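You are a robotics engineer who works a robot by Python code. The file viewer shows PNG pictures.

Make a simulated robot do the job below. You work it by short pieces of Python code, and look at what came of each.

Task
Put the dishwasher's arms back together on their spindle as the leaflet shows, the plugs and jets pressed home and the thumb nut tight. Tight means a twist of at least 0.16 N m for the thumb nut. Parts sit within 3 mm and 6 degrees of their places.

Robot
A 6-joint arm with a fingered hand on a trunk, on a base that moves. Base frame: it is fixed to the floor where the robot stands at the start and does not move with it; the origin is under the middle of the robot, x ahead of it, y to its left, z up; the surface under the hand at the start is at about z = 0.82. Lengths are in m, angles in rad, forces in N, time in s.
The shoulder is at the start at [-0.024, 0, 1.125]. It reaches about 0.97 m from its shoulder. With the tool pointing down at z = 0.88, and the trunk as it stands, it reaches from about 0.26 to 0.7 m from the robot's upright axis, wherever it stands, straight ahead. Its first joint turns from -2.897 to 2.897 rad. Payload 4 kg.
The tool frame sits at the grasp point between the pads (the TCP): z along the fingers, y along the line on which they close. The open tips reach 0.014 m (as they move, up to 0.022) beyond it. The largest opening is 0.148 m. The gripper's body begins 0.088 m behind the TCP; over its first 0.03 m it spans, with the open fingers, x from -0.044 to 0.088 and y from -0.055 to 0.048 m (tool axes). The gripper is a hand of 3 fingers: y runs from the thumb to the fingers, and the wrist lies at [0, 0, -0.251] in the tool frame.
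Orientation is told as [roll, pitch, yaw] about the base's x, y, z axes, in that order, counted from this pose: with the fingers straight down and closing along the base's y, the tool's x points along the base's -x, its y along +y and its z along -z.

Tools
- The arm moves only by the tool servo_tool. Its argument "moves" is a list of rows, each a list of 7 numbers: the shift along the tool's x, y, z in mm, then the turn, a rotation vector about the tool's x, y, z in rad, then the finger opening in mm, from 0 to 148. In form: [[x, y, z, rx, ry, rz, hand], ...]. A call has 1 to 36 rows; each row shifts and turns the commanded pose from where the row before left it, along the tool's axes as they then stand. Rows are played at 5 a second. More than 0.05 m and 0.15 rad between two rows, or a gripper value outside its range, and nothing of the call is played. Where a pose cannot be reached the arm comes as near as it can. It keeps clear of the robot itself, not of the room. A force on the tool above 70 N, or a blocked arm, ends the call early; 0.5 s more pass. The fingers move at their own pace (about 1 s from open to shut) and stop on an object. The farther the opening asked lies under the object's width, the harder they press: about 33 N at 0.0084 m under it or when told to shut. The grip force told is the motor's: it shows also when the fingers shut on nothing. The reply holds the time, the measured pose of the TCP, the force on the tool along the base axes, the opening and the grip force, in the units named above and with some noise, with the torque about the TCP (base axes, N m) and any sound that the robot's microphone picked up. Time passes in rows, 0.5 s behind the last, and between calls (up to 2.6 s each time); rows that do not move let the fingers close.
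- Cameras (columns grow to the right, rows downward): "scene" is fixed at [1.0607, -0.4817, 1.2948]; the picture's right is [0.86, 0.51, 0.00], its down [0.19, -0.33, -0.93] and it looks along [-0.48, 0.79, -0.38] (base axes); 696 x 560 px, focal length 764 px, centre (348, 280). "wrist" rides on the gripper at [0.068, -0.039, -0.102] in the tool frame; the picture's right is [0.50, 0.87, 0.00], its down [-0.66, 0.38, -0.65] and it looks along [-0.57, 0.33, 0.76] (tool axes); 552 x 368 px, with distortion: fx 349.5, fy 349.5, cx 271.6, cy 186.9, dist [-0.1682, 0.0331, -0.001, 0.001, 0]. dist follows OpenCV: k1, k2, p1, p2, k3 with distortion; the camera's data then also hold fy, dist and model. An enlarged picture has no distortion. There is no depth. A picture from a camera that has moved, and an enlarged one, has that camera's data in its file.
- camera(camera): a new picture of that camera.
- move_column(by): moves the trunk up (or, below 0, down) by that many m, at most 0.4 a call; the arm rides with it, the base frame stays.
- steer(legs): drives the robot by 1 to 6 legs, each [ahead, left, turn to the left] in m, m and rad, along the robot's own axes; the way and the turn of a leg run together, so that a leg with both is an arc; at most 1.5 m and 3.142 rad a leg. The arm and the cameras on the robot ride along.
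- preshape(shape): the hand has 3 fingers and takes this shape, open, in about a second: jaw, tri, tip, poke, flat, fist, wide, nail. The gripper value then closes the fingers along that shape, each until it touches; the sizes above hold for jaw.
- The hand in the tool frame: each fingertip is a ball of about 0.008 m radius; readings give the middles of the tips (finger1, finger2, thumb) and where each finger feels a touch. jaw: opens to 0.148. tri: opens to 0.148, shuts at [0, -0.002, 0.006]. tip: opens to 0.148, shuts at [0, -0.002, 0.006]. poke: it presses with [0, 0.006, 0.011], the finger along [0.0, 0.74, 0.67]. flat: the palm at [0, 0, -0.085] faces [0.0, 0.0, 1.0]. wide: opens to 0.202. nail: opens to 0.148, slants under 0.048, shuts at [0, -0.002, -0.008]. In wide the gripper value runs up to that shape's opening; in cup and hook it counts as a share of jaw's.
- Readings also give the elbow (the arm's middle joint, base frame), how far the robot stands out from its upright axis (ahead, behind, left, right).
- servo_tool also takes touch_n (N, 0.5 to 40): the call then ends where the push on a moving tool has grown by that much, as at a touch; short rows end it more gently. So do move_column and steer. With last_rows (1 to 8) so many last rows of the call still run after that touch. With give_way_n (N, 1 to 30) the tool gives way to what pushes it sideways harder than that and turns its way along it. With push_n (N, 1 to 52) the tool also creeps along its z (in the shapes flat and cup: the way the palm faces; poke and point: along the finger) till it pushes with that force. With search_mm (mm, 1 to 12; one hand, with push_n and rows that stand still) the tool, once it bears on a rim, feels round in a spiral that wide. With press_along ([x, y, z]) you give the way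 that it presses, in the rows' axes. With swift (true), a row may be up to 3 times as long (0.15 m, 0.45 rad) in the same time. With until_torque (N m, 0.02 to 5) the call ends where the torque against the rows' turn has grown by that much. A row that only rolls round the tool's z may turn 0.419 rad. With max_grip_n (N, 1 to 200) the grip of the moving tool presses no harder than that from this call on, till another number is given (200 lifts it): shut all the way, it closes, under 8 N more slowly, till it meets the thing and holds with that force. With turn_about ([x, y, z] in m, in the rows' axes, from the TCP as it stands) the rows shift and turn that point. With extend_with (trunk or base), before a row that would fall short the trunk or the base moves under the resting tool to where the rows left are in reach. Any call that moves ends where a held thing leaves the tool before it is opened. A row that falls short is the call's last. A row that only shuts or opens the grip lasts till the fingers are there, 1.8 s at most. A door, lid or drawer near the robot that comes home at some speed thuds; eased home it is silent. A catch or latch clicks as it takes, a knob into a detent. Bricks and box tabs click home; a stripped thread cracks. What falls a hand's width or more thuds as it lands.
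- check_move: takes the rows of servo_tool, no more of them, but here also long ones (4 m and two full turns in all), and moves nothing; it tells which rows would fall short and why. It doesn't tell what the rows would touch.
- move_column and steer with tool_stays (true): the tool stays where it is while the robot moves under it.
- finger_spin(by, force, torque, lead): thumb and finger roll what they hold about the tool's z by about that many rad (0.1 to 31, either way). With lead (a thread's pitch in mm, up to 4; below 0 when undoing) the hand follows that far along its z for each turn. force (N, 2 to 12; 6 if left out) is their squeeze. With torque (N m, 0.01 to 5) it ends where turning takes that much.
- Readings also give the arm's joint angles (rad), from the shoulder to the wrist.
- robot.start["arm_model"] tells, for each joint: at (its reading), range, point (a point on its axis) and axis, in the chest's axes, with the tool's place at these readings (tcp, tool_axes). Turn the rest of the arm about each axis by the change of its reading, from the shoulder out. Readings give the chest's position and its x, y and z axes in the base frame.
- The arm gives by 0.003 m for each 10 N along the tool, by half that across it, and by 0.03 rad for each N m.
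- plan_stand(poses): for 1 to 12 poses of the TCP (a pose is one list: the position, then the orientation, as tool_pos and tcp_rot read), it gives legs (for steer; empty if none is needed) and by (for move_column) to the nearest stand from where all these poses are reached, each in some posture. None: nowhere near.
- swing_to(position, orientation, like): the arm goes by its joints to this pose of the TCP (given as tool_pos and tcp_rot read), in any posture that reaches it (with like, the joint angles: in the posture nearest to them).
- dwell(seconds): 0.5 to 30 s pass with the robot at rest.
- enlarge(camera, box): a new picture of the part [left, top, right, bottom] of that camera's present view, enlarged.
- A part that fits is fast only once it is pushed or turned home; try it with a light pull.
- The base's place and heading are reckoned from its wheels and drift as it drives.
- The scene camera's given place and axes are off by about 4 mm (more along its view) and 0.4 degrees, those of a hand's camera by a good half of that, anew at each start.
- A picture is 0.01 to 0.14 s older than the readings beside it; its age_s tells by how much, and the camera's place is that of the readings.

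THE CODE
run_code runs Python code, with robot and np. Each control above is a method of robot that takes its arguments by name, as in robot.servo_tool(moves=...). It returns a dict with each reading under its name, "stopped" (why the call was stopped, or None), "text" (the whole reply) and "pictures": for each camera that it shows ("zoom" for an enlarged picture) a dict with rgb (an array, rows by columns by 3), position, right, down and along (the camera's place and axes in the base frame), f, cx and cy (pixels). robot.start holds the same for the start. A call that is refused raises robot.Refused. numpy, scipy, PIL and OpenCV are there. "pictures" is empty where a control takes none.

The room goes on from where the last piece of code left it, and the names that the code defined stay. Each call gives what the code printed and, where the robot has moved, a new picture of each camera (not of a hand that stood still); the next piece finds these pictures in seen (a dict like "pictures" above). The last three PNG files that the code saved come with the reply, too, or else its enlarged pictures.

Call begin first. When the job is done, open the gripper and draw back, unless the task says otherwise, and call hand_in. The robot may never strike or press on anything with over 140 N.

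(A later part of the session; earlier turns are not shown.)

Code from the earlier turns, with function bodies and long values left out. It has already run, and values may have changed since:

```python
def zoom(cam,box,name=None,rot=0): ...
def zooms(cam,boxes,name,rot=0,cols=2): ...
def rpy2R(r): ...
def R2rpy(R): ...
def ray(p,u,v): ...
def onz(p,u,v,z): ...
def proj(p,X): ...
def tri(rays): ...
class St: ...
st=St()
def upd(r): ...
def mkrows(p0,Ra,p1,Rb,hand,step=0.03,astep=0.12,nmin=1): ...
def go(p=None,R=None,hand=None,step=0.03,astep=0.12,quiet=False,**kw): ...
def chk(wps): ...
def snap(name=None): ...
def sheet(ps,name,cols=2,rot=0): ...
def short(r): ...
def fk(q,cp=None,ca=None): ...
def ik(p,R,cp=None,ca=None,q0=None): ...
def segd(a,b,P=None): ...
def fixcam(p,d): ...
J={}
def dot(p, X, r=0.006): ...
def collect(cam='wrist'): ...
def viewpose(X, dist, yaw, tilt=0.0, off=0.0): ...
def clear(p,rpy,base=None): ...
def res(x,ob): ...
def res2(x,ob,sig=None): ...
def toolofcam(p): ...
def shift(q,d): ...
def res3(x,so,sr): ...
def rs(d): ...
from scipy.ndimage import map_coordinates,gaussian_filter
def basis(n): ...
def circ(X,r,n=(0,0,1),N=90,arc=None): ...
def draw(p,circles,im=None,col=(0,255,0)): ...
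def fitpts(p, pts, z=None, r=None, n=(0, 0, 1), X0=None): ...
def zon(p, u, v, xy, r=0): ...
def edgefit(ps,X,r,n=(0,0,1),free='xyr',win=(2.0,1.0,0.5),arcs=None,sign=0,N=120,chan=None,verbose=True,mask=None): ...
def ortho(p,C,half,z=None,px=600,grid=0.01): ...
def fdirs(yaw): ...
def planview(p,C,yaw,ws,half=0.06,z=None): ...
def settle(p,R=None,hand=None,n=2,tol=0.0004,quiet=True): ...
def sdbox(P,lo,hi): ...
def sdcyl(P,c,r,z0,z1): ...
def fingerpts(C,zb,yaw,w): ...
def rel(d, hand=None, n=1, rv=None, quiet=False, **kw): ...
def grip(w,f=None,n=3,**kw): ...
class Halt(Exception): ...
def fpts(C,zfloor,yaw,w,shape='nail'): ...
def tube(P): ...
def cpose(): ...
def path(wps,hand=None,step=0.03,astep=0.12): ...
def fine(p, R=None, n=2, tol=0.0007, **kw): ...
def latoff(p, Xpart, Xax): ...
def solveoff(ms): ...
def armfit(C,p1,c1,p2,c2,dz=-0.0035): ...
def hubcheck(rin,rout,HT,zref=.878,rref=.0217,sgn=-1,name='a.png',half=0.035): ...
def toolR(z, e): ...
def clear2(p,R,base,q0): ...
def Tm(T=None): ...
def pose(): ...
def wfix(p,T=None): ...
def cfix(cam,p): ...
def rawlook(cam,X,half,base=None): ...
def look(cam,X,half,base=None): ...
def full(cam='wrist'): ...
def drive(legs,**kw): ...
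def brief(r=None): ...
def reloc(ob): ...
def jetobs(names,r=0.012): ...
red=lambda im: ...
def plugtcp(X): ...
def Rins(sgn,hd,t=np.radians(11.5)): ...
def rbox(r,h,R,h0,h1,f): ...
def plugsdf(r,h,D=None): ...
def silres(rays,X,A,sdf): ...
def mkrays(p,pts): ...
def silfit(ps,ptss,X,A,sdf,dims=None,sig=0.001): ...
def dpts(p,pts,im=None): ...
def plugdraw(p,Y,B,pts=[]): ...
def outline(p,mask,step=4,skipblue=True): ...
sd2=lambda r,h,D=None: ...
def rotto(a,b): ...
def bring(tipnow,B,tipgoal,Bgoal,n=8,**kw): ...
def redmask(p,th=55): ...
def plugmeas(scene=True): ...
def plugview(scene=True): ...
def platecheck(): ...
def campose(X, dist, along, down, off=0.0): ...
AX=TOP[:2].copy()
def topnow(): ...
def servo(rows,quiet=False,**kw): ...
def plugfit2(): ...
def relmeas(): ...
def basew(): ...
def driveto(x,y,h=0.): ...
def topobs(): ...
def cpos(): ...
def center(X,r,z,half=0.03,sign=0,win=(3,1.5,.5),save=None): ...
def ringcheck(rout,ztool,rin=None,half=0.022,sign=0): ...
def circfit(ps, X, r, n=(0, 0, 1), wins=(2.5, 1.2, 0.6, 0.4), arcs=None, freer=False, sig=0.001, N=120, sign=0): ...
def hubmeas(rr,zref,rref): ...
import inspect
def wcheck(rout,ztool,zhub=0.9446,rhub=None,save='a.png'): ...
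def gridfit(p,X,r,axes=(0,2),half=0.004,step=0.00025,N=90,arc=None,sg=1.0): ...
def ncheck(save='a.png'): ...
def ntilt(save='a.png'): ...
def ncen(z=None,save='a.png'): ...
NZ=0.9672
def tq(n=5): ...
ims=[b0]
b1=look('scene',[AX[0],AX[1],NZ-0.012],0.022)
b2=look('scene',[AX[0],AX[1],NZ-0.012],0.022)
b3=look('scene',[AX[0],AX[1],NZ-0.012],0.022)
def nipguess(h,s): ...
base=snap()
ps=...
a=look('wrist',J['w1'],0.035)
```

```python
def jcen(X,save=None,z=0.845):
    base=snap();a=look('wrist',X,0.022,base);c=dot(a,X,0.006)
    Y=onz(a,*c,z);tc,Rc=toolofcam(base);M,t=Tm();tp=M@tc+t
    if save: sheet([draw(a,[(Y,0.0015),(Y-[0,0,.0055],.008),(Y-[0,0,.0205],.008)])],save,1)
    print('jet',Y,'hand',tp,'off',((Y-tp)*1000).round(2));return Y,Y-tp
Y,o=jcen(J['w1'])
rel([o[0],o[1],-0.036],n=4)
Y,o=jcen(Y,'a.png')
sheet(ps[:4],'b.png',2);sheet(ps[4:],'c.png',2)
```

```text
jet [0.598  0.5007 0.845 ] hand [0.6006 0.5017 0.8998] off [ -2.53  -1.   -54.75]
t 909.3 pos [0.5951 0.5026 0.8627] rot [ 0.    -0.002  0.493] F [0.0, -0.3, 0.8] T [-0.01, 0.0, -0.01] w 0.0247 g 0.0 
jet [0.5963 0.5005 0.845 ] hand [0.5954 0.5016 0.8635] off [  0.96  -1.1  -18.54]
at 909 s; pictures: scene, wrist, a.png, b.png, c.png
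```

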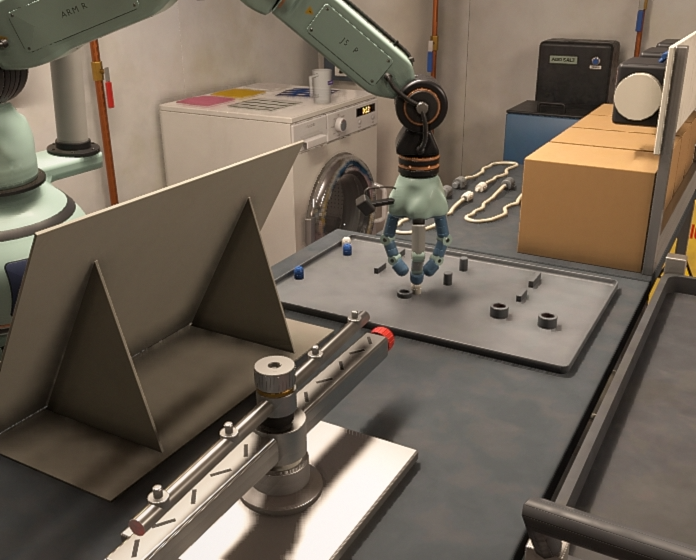

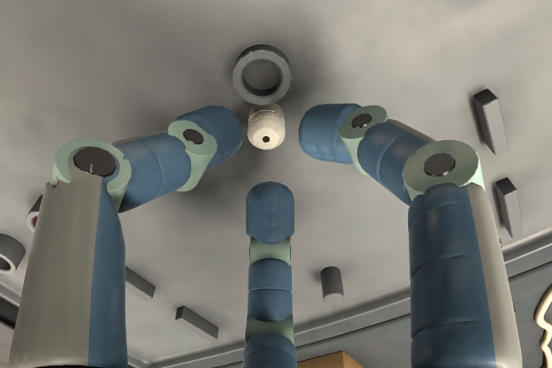

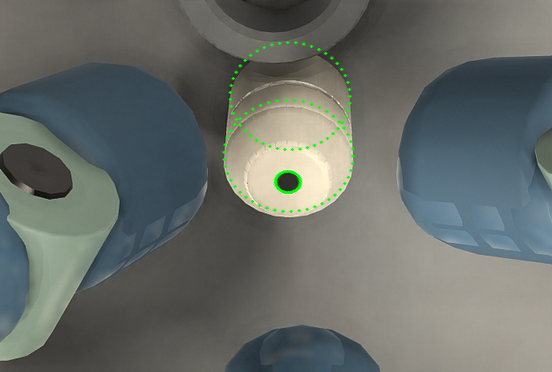

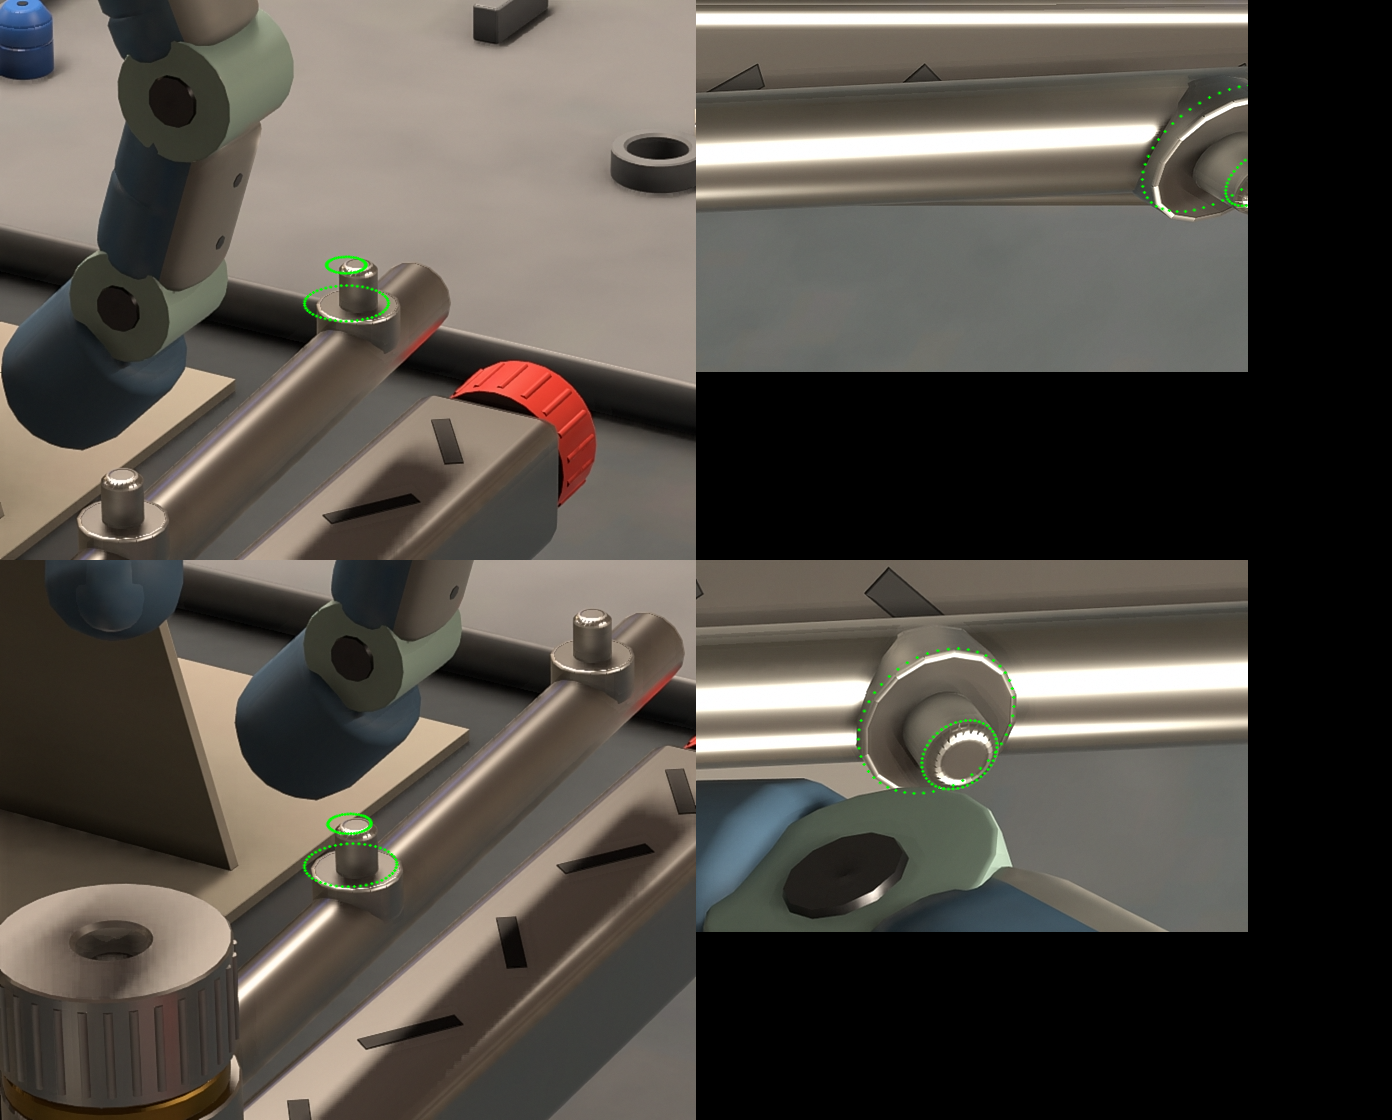

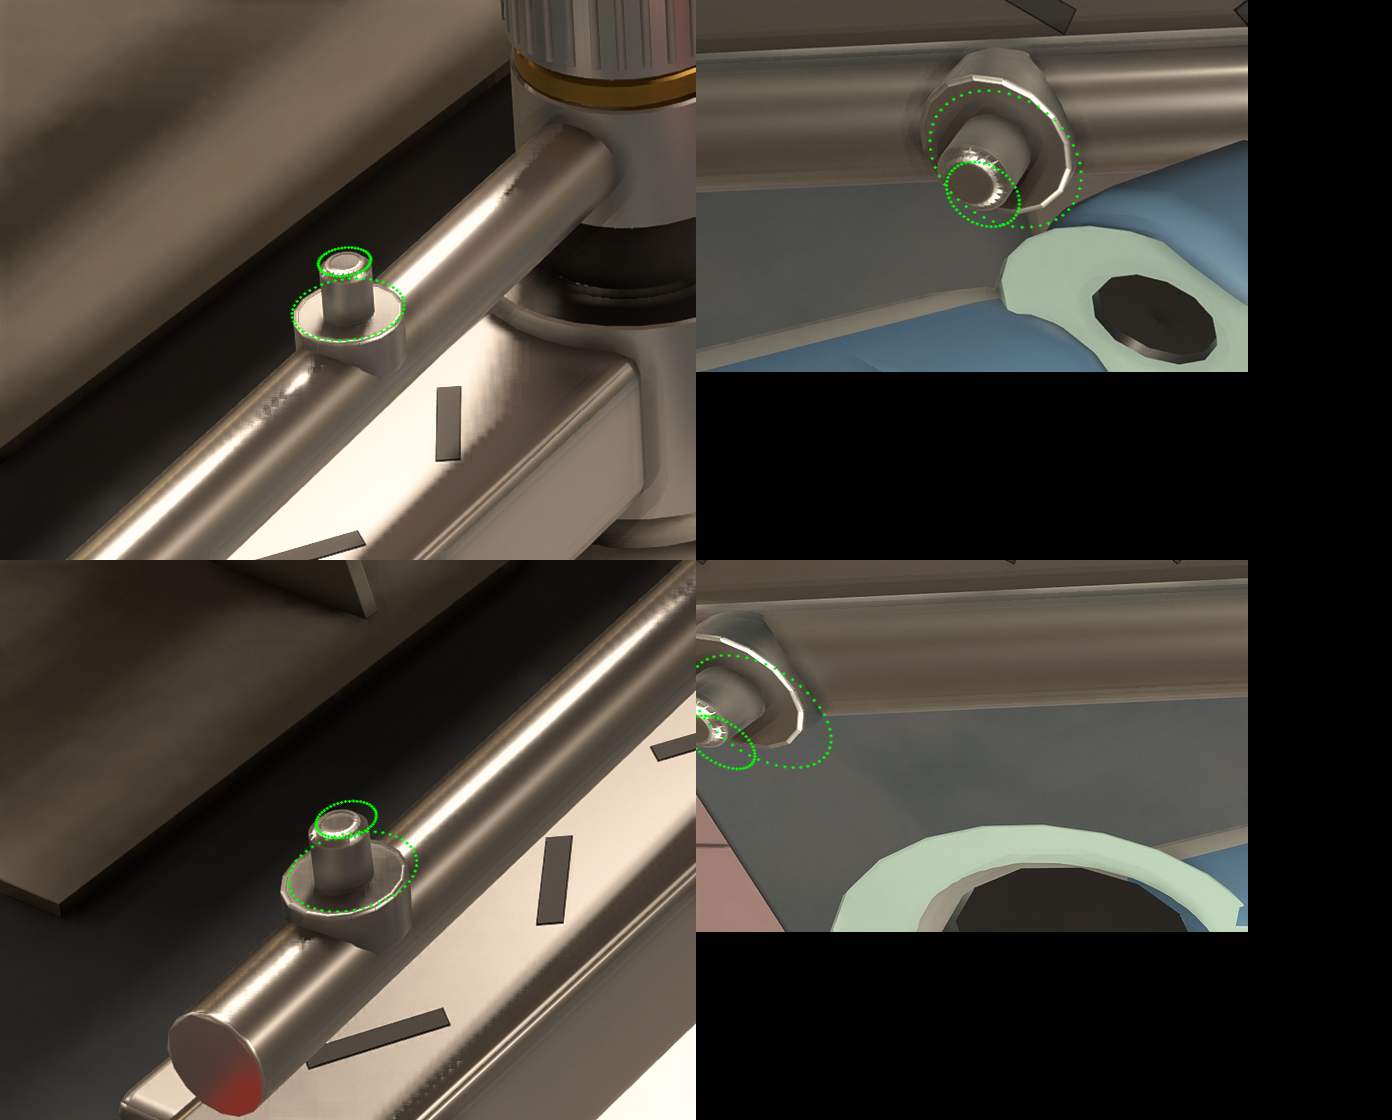

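```python
rel([o[0],o[1],-0.010],n=3,touch_n=2)
Y,o=jcen(Y)
dz=0.8420-(Y-o)[2]
rel([o[0]*.8,o[1]*.8,dz],n=6,touch_n=2)
Y,o=jcen(Y,'a.png')
```

```text
t 910.2 pos [0.5979 0.4997 0.8544] rot [ 0.    -0.002  0.493] F [0.5, 0.5, 0.4] T [0.03, -0.01, 0.0] w 0.0247 g 0.0 
jet [0.5956 0.4984 0.845 ] hand [0.5965 0.4987 0.8528] off [-0.95 -0.3  -7.75]
t 911.9 pos [0.5966 0.4997 0.8426] rot [ 0.    -0.003  0.493] F [0.2, 0.4, -0.3] T [-0.01, -0.02, 0.0] w 0.0247 g 0.1 
jet [0.596  0.5002 0.845 ] hand [0.5963 0.4997 0.8426] off [-0.36  0.5   2.45]
at 912 s; pictures: scene, wrist, a.png
```

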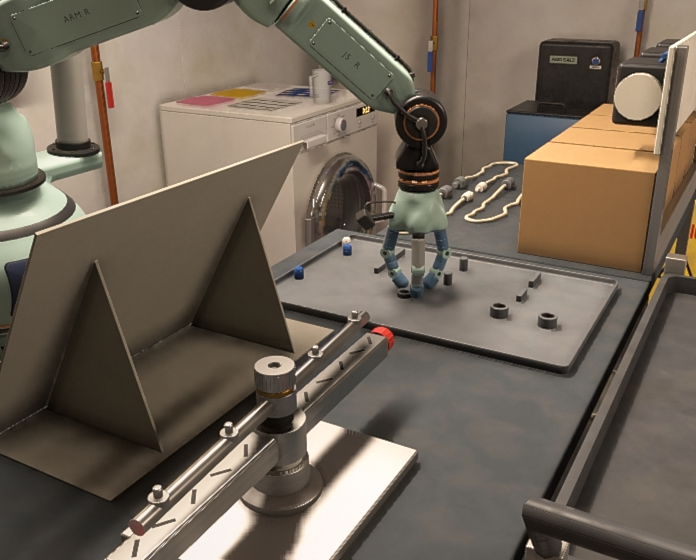

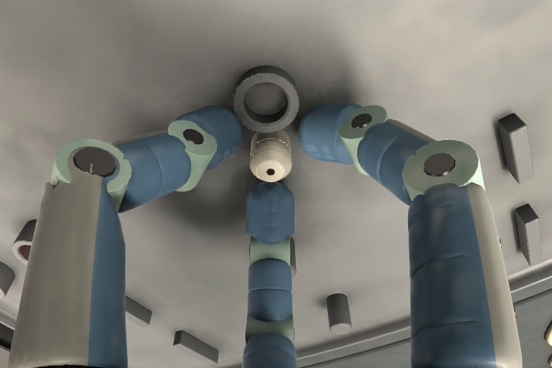

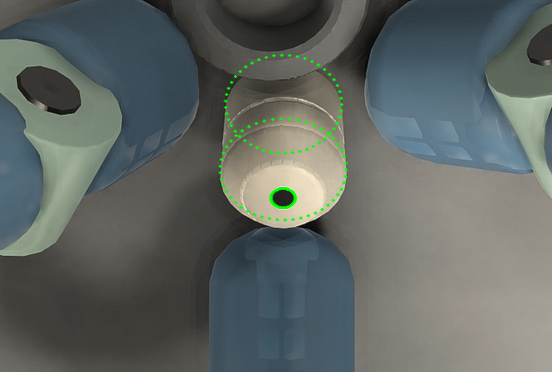

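```python
rel([-0.0002,0.0004,-0.001],n=2,touch_n=2)
grip(0,4,n=7)
grip(0,12,n=3)
print(st.r['fingertips'])
rel([0,0,0.025],n=5)
upd(robot.dwell(seconds=2));brief()
tp,tR=cpos()
a=look('wrist',tp-[0,0,.005],0.02);b=look('scene',tp,0.02)
sheet([a,b],'a.png',2)
```

```text
t 912.7 pos [0.5956 0.5014 0.8427] rot [ 0.    -0.003  0.493] F [-0.2, 0.1, -0.1] T [0.04, -0.01, 0.0] w 0.0247 g 0.0 
t 914.8 pos [0.5958 0.5013 0.8429] rot [ 0.    -0.003  0.493] F [0.79, 0.05, 0.67] T [-0.01, 0.0, -0.01] w 0.0112 g 3.4 
    touch : [[0.0062, 0.0039, 0.0059], [-0.008, 0.0039, 0.0057], [0.001, -0.0084, 0.0083]]
t 915.5 pos [0.5957 0.5013 0.8429] rot [ 0.    -0.003  0.493] F [1.05, 0.11, 0.52] T [-0.04, 0.02, 0.03] w 0.0112 g 8.5 
    touch : [[0.0055, 0.0046, 0.0057], [-0.0082, 0.004, 0.0056], [0.0002, -0.0078, 0.0064]]
[[0.0108, 0.0071, 0.0047], [-0.0125, 0.0077, 0.0061], [-0.0001, -0.0128, 0.0063]]
t 916.9 pos [0.596  0.5007 0.8663] rot [ 0.    -0.003  0.493] F [0.1, 0.7, 0.6] T [-0.01, -0.04, -0.02] w 0.0112 g 8.0 
    touch : [[0.0065, 0.0039, 0.0064], [-0.0077, 0.0039, 0.0061], [-0.0006, -0.007, 0.0064]]
t 918.9 pos [0.5961 0.5005 0.8664] rot [ 0.    -0.003  0.493] F [0.0, 0.04, -0.19] T [-0.02, 0.01, 0.01] w 0.0112 g 8.6 
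    touch : [[0.0058, 0.0037, 0.0058], [-0.0085, 0.0035, 0.0065], [0.0001, -0.0078, 0.0062]]
at 919 s; pictures: scene, wrist, a.png
```

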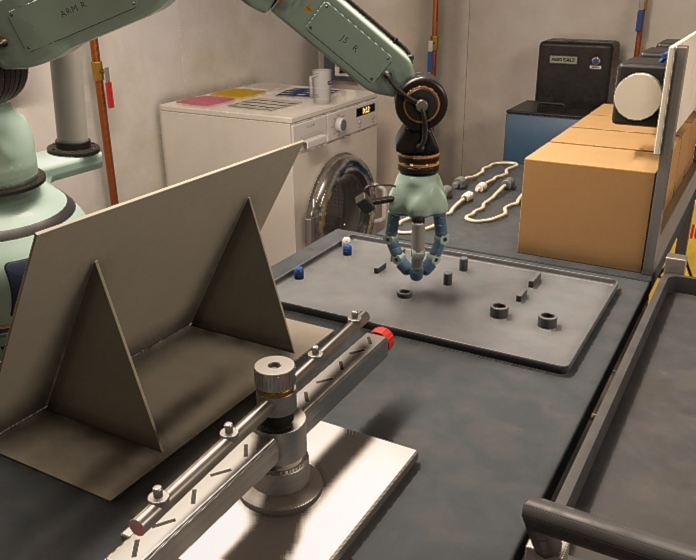

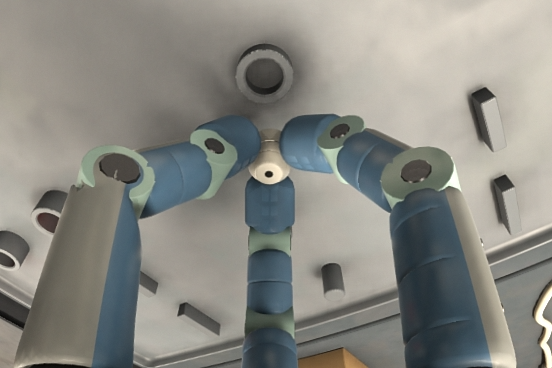

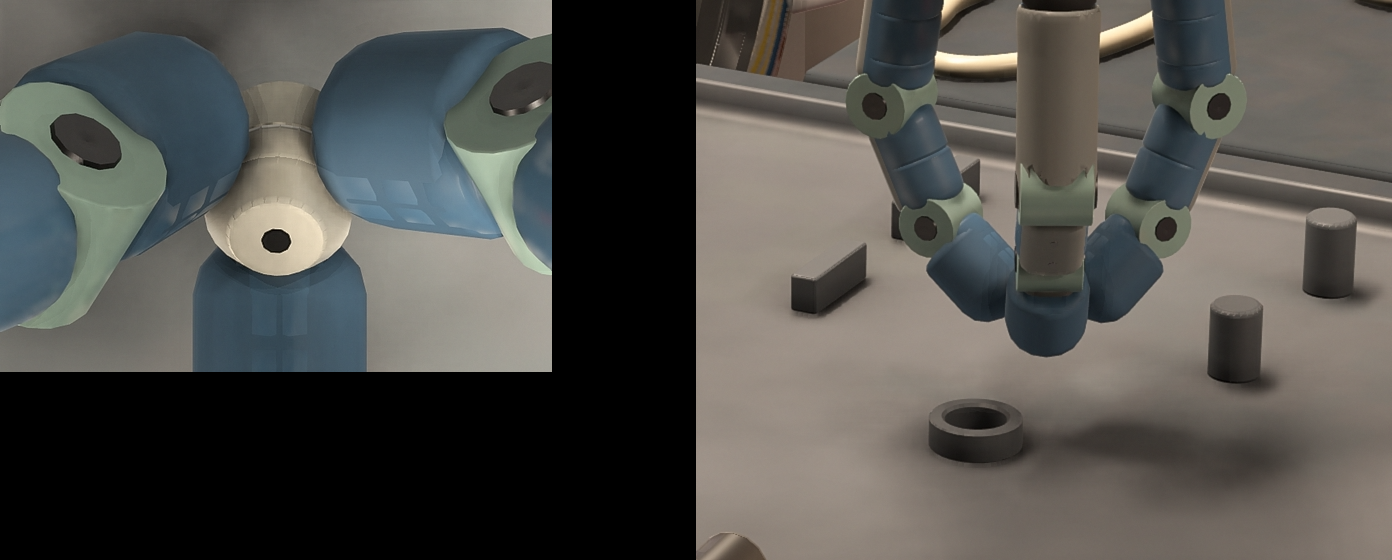

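```python
HR=0.086
N2=nipguess(HR,0.075);print(N2)
servo(path([([0.61,0.49,0.93],[0,0,0.4]),([0.69,0.3,1.0],[0,0,-0.2]),([N2[0],N2[1],1.0],[0,0,-0.52]),([N2[0],N2[1],0.983],[0,0,-0.52])],None,0.03,0.12))
tp,tR=cpos()
a=look('wrist',tp-[0,0,.02],0.025);b=look('scene',tp-[0,0,.02],0.018)
sheet([a,b],'a.png',2)
```

```text
[0.6945 0.0692 0.9515]
t 923.4 pos [0.6969 0.069  0.983 ] rot [-0.001 -0.001 -0.517] F [0.9, -0.7, -0.2] T [0.01, 0.0, 0.05] w 0.0111 g 8.4 
    touch : [[0.0057, 0.0037, 0.0064], [-0.0076, 0.0039, 0.0068], [0.0003, -0.0073, 0.0058]]
at 923 s; pictures: scene, wrist, a.png
```

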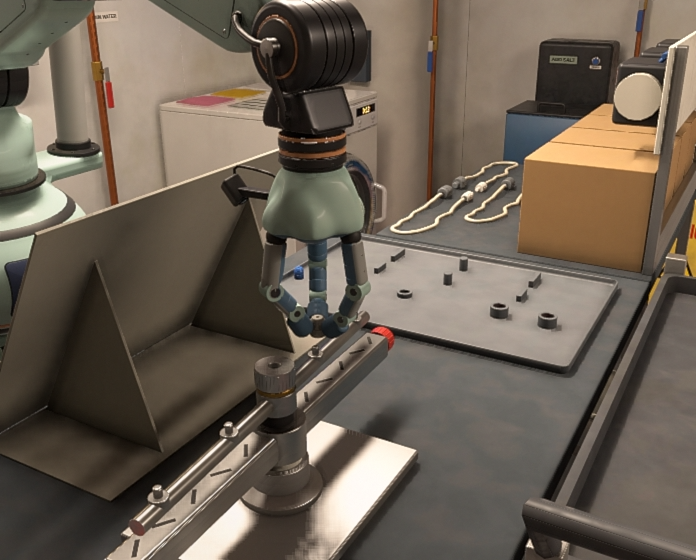

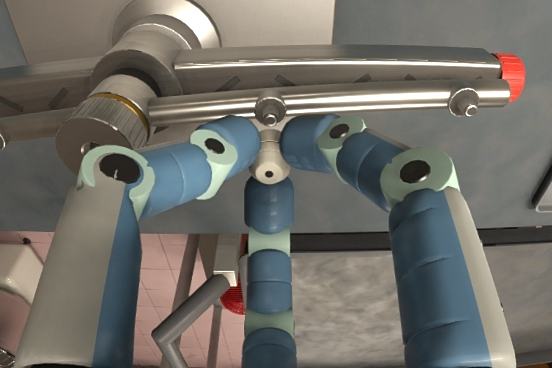

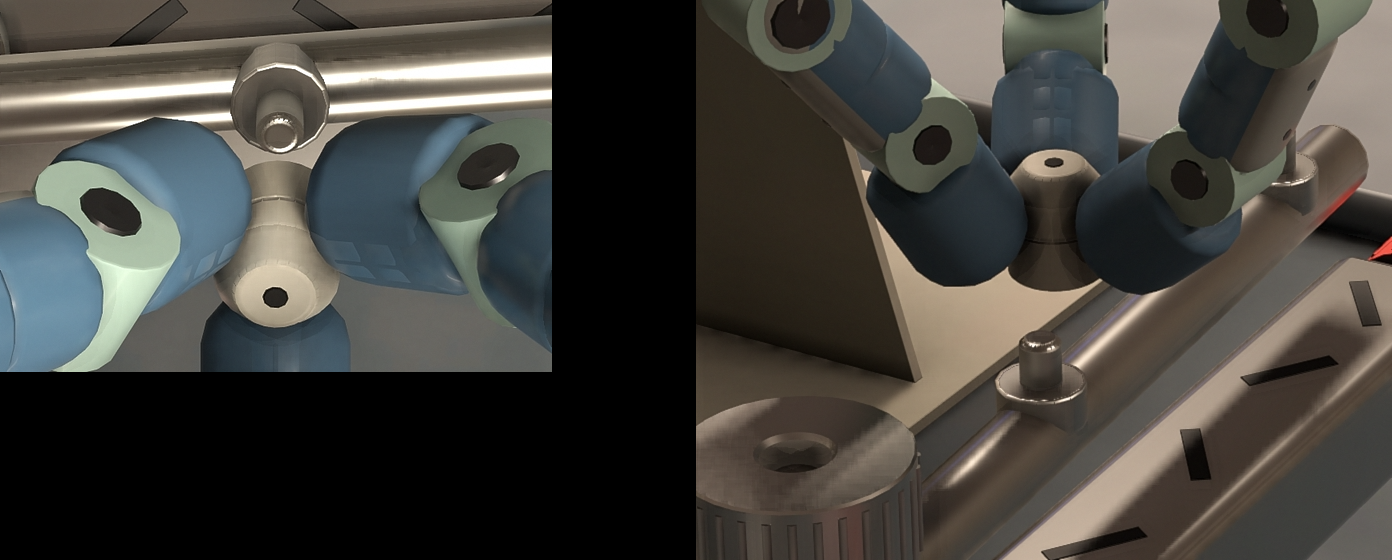

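```python
RS=0.0072;ZS=0.9437
def dotc(p,X,r=0.005):
    c=dot(p,X,r)
    if c is not None: return c
    # darkest small spot against its surroundings
    u,v=proj(p,X);s=p['f']/np.linalg.norm(X-p['position']);g=p['rgb'].astype(float).max(2)
    d=gaussian_filter(g,s*0.0006)/(gaussian_filter(g,s*0.002)+5)
    yy,xx=np.indices(g.shape);d[np.hypot(xx-u,yy-v)>r*s*0.7]=9
    j,i=np.unravel_index(d.argmin(),d.shape);return np.array([i,j],float)
def jcheck(N,ztop=-0.002,save='a.png'):
    base=snap();tc,tR=toolofcam(base);M,t=Tm();tp=M@tc+t;tR=M@tR
    T=tp+tR@np.array([-0.0005,0,ztop]);S=np.array([N[0],N[1],ZS])
    a=look('wrist',(T+S)/2,0.025,base);b=look('scene',(T+S)/2,0.018)
    ca=dotc(a,T);cb=dotc(b,T)
    P,e=tri([ray(a,*ca),ray(b,*cb)]);Ta=onz(a,*ca,P[2]);Tb=onz(b,*cb,P[2])
    Sa=gridfit(a,S,RS,(0,1),0.004,0.0002);Sb=gridfit(b,S,RS,(0,2),0.004,0.0002)
    if save: sheet([draw(a,[(Ta,.0013),(Ta-[0,0,.0205],.0078),(Sa,RS)]),draw(b,[(Tb,.0013),(Tb-[0,0,.0205],.0078),(Sb,RS)])],save,2)
    print('hand',tp,'jet top',P,e,'seat',Sa,Sb)
    return solveoff([latoff(a,Ta,Sa),latoff(b,Tb,Sb)]),P
o,P=jcheck(N2)
```

```text
hand [0.6972 0.0673 0.983 ] jet top [0.6996 0.0674 0.9843] [0.2, 0.2] seat [0.6955 0.0674 0.9437] [0.6947 0.0692 0.9433]
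offset mm [ 3.9524 -0.1072] lateral [0.0767 3.2451]
at 923 s; pictures: a.png
```

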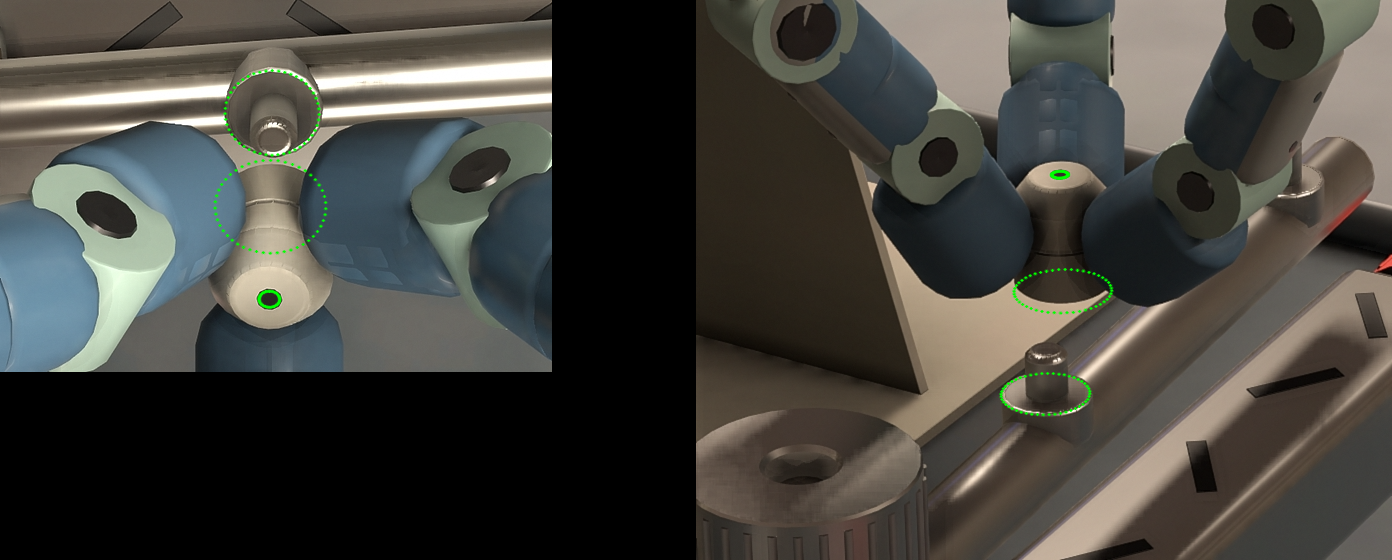

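```python
src=inspect.getsource(jcheck).replace('.0205','.019');exec(src)
rel([-0.0036,0,-0.0105],n=4,touch_n=1.5)
o,P=jcheck(N2)
```

```text
t 924.7 pos [0.6922 0.0699 0.972 ] rot [-0.003 -0.001 -0.517] F [0.1, 0.0, 0.3] T [0.0, -0.02, 0.0] w 0.0101 g 8.5 
    touch : [[0.0063, 0.0045, 0.0058], [-0.0078, 0.0034, 0.0058], [-0.0001, -0.0066, 0.0064]]
hand [0.6932 0.0694 0.9729] jet top [0.6948 0.0694 0.9745] [0.07, 0.07] seat [0.6949 0.0696 0.9437] [0.6949 0.0692 0.9435]
offset mm [ 0.0138 -0.0928] lateral [ 0.0927 -0.0399]
at 925 s; pictures: scene, wrist, a.png
```

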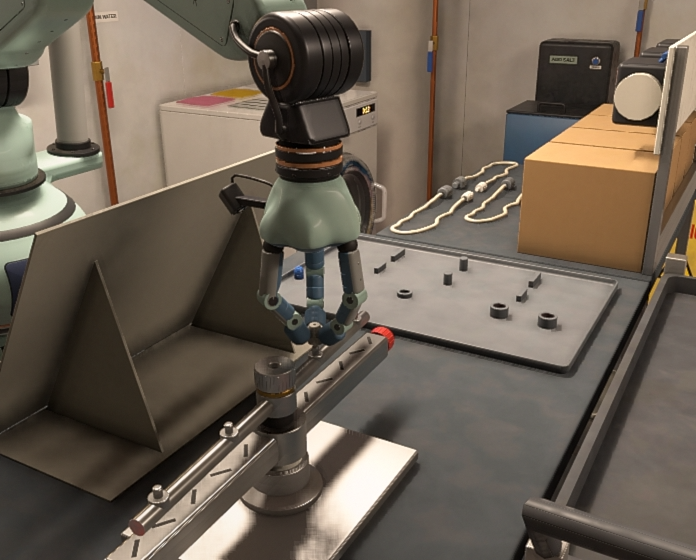

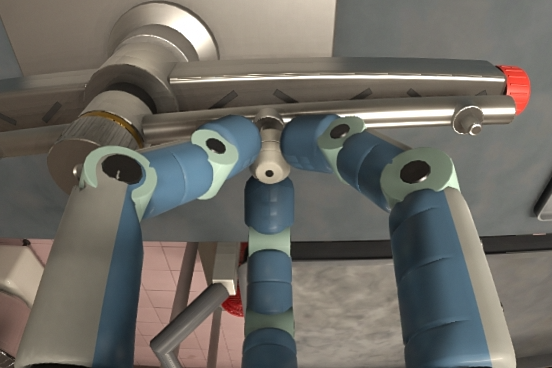

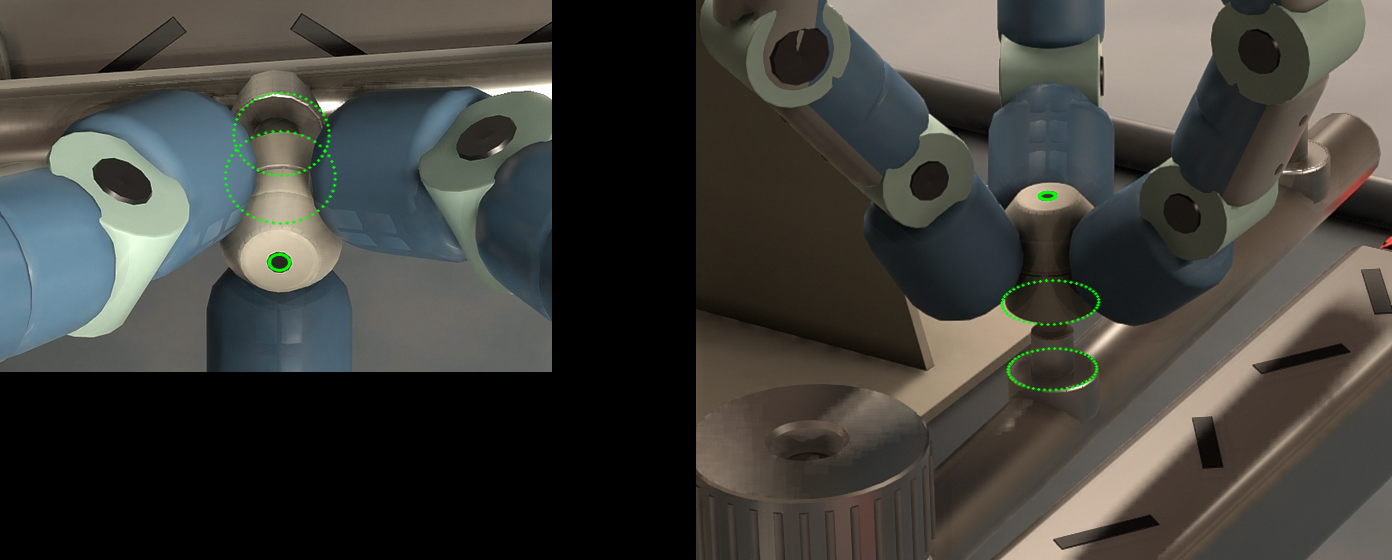

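```python
rel([0.0002,0,-0.003],n=3,touch_n=2)
o,P=jcheck(N2,save=None)
rel([-o[0]*.7,-o[1]*.7,0],n=1)
rel([0,0,-0.010],n=14,touch_n=3)
o,P=jcheck(N2)
```

```text
t 925.5 pos [0.6924 0.0695 0.9703] rot [-0.003 -0.001 -0.517] F [0.1, -0.3, -0.1] T [0.01, 0.01, -0.02] w 0.01 g 7.9 
    touch : [[0.006, 0.0042, 0.006], [-0.0079, 0.0045, 0.0063], [0.0, -0.0073, 0.0065]]
hand [0.6935 0.0692 0.9705] jet top [0.695  0.0693 0.9722] [0.05, 0.05] seat [0.6915 0.0682 0.9437] [0.6949 0.0692 0.9435]
offset mm [-0.676   1.1911] lateral [-1.1858  0.0947]
t 925.8 pos [0.6923 0.0695 0.9703] rot [-0.003 -0.001 -0.517] F [-0.6, 0.2, 0.2] T [-0.01, 0.0, 0.02] w 0.01 g 8.5 
    touch : [[0.0051, 0.0041, 0.0057], [-0.0083, 0.0043, 0.0061], [0.0006, -0.0071, 0.0068]]
t 928.8 pos [0.6927 0.0693 0.9608] rot [-0.003 -0.001 -0.517] F [-0.5, -0.1, 0.5] T [0.01, -0.03, 0.03] w 0.0102 g 8.6 
    touch : [[0.0058, 0.0038, 0.005], [-0.0079, 0.0042, 0.0057], [0.0009, -0.0075, 0.0061]]
hand [0.6936 0.069  0.9605] jet top [0.6954 0.0696 0.9621] [0.18, 0.18] seat [0.6905 0.0678 0.9437] [0.6955 0.0692 0.9429]
offset mm [-0.7366  1.6879] lateral [-1.6848  0.3167]
at 929 s; pictures: scene, wrist, a.png
```

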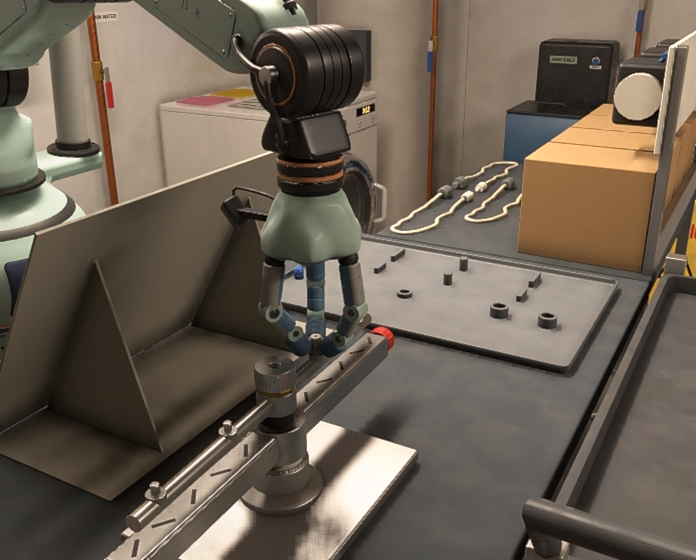

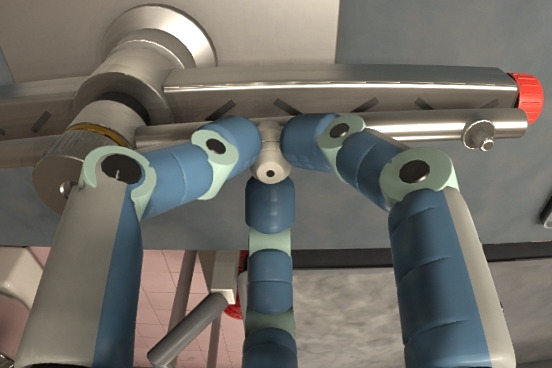

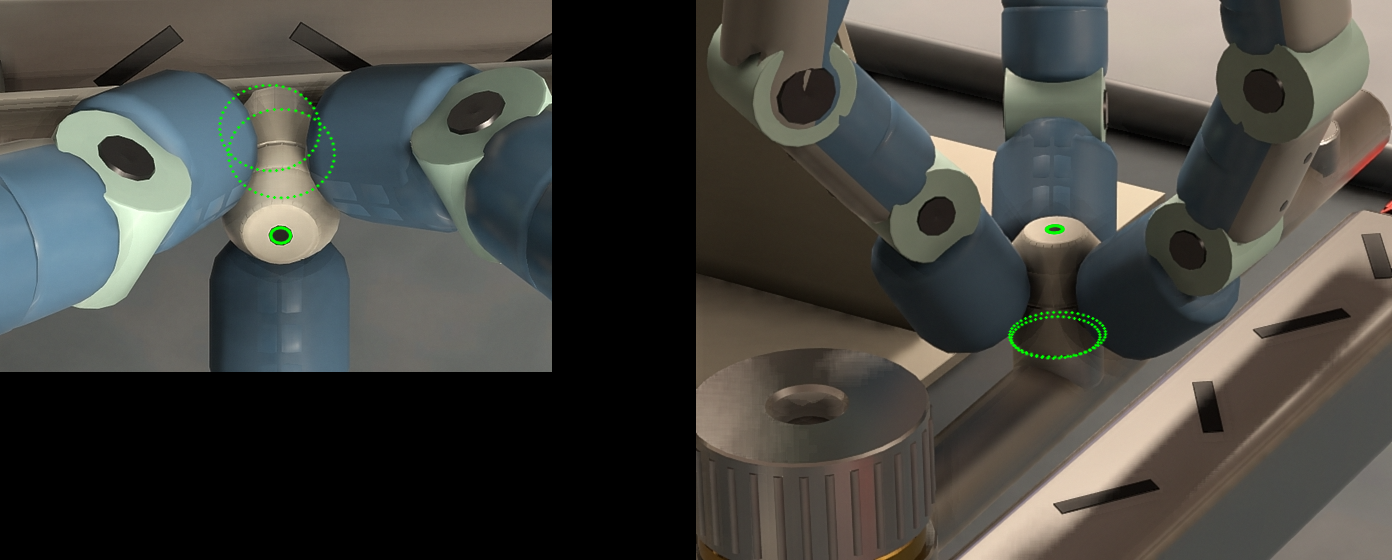

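```python
grip(0,25,n=3)
for i in range(10):
    r=rel([0,0,-0.001],n=2,quiet=True);r2=grip(0,n=2,quiet=True)
    print(i,pose()[0],r2.get('mean force'),r2['wrist_torque'],r2['width'],r2['gripper_force'],r.get('heard'),r2.get('heard'))
    if r.get('heard') or r2.get('heard') or r2['mean force'][2]>14: break
o,P=jcheck(N2)
```

```text
t 929.5 pos [0.6927 0.0691 0.9607] rot [-0.003 -0.001 -0.517] F [-0.28, -0.46, 0.57] T [0.0, 0.02, 0.0] w 0.0114 g 17.7 
    touch : [[0.0055, 0.0051, 0.0048], [-0.0076, 0.0041, 0.005], [-0.0006, -0.0068, 0.0062]]
0 [0.692  0.0686 0.9585] [0.55, -1.89, 1.1] [-0.03, -0.02, -0.01] 0.0115 25.0 None None
1 [0.6933 0.0691 0.9579] [-0.3, -0.52, 0.97] [0.0, -0.02, -0.01] 0.0113 17.5 None None
t 934.9 pos [0.6926 0.07   0.9577] rot [-0.003 -0.005 -0.519] F [0.44, -2.6, 1.72] T [-0.09, -0.04, 0.02] w 0.0111 g 25.2 
    touch : [[0.0062, 0.0038, 0.0055], [-0.008, 0.0035, 0.0049], [0.0004, -0.0073, 0.0062]]
    heard : snap
2 [0.6926 0.07   0.9577] [0.44, -2.6, 1.72] [-0.09, -0.04, 0.02] 0.0111 25.2 None snap
hand [0.6943 0.0694 0.9582] jet top [0.6962 0.0698 0.9606] [0.25, 0.25] seat [0.6905 0.0676 0.9437] [0.6957 0.0692 0.9411]
offset mm [-0.9612  2.3652] lateral [-2.3609  0.5018]
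at 935 s; pictures: scene, wrist, a.png
```

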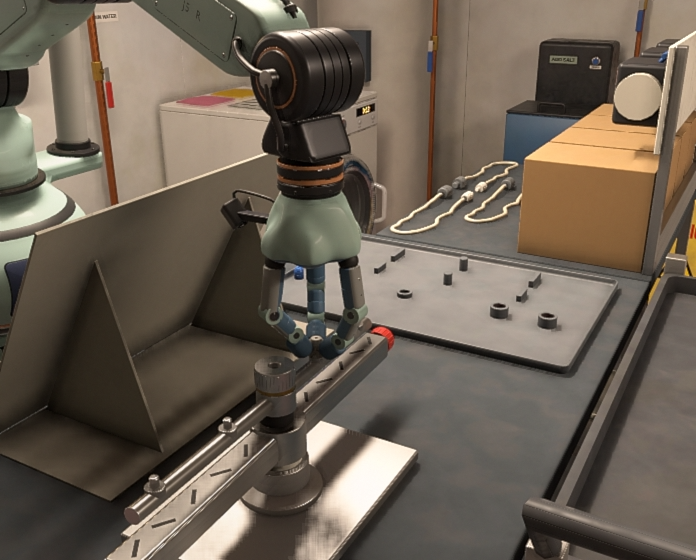

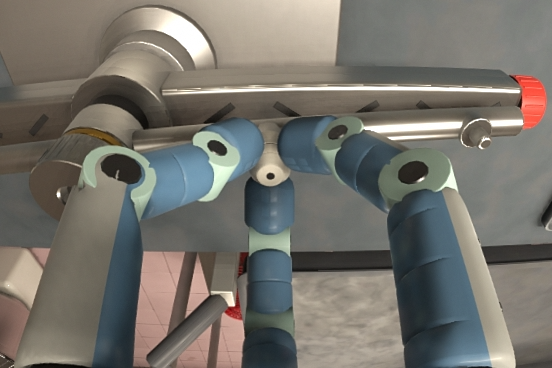

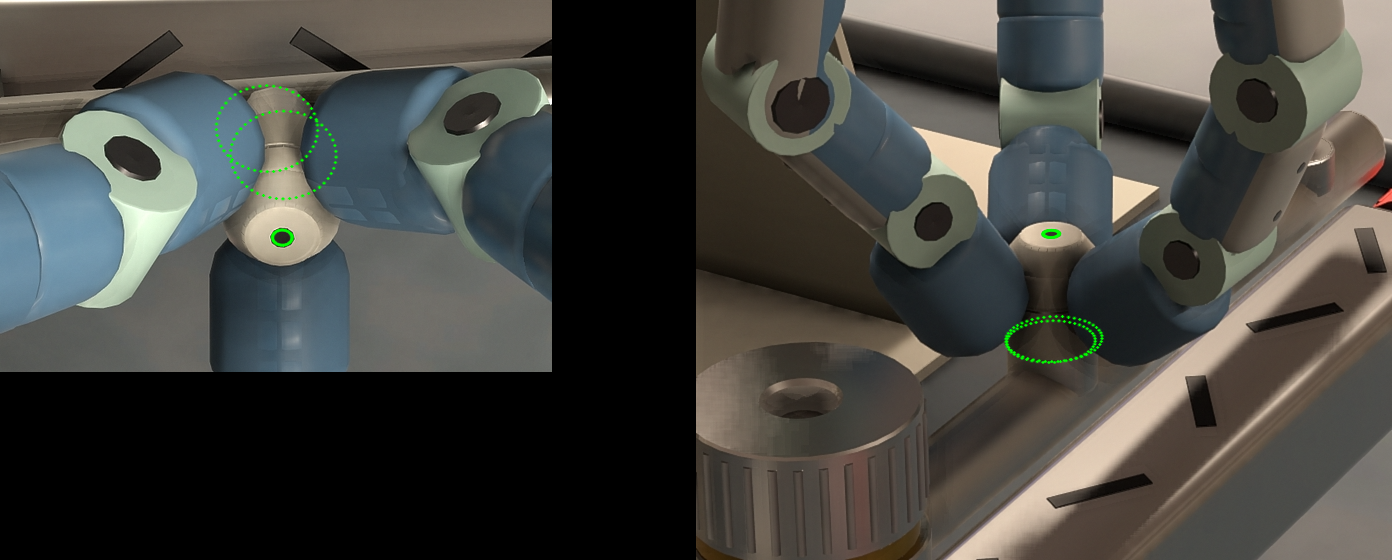

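```python
grip(0,8,n=2)
F4=nipguess(HR,-0.165)
s0=look('scene',F4,0.02)
rel([0,0,0.0052],n=6,touch_n=3)
s1=look('scene',F4,0.02);s2=look('scene',N2,0.018)
rel([0,0,-0.0022],n=3)
grip(26,n=4)
rel([0,0,0.035],n=4)
s3=look('scene',N2,0.014)
sheet([draw(s0,[(F4-[0,0,.008],RS)]),draw(s1,[(F4-[0,0,.008],RS)]),s2,s3],'a.png',2)
```

```text
t 935.8 pos [0.6925 0.0702 0.958 ] rot [-0.001 -0.005 -0.519] F [0.16, -2.95, 2.33] T [-0.06, 0.02, -0.01] w 0.0109 g 9.1 
    touch : [[0.0063, 0.0035, 0.0052], [-0.0076, 0.0036, 0.0059], [-0.0004, -0.0076, 0.0061]]
t 937.2 pos [0.6946 0.0704 0.9602] rot [-0.001 -0.003 -0.519] F [-0.8, -1.6, 0.3] T [-0.01, 0.05, -0.04] w 0.0112 g 4.9 
    touch : [[0.006, 0.0044, 0.006], [-0.0075, 0.0046, 0.0065], [0.0006, -0.0073, 0.006]]
t 938.0 pos [0.6946 0.0702 0.96  ] rot [-0.001 -0.003 -0.519] F [-0.7, -0.4, 1.2] T [0.0, 0.02, -0.06] w 0.0113 g 5.6 
    touch : [[0.0067, 0.0046, 0.0065], [-0.0088, 0.0038, 0.0055], [-0.0002, -0.007, 0.0059]]
t 939.5 pos [0.6947 0.0683 0.9606] rot [-0.001 -0.003 -0.519] F [-0.08, -0.11, 0.42] T [0.0, -0.02, -0.01] w 0.0266 g 0.1 
t 940.7 pos [0.695  0.0687 0.9951] rot [ 0.002 -0.004 -0.518] F [0.2, 0.3, -0.3] T [0.04, 0.01, 0.03] w 0.0266 g 0.0
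at 941 s; pictures: scene, wrist, a.png
```

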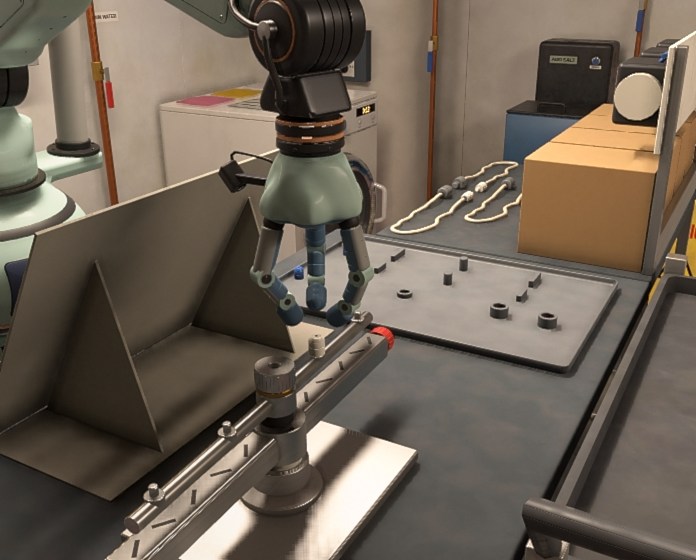

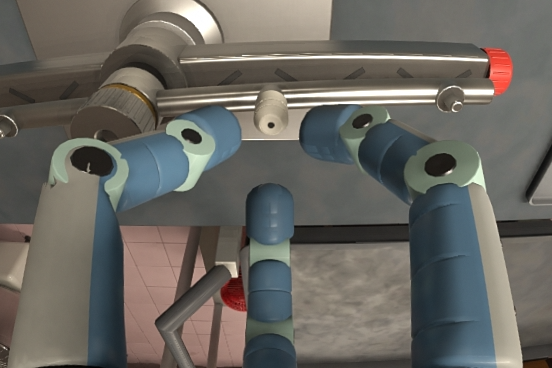

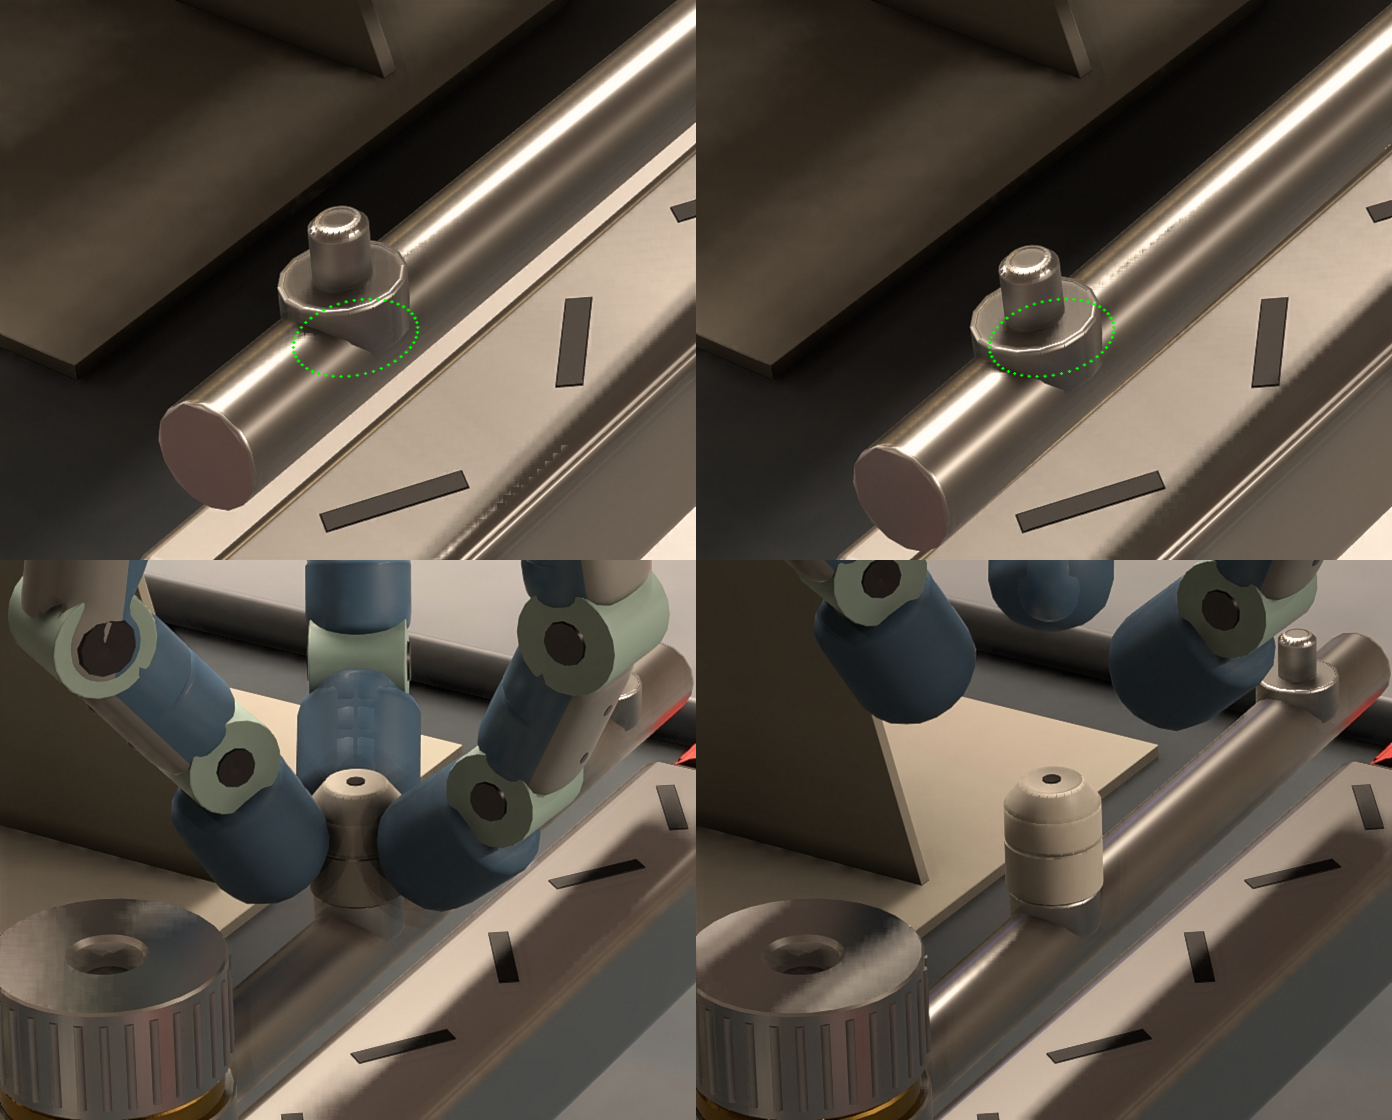

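```python
servo(path([([0.70,0.30,1.0],[0,0,-0.52]),([0.68,0.44,0.99],[0,0,-0.52]),([0.55,0.48,0.96],[0,0,-0.52]),([0.4064,0.4623,0.93],[0,0,-0.52]),([0.4064,0.4623,0.89],[0,0,-0.52])],26,0.04,0.14))
Y,o=jcen(J['b1'])
a=look('wrist',Y,0.04);b=look('scene',Y,0.03)
sheet([a,b],'a.png',2)
```

```text
t 945.2 pos [0.4044 0.4645 0.8917] rot [ 0.001  0.002 -0.518] F [-1.0, 0.6, -0.5] T [0.0, 0.0, 0.0] w 0.0265 g 0.0 
Traceback (most recent call last):
  File "code175", line 2, in <module>
    Y,o=jcen(J['b1'])
        ~~~~^^^^^^^^^
  File "code166", line 4, in jcen
    Y=onz(a,*c,z);tc,Rc=toolofcam(base);M,t=Tm();tp=M@tc+t
TypeError: Value after * must be an iterable, not NoneType
at 945 s; pictures: scene, wrist, 1488_zoom.png
```

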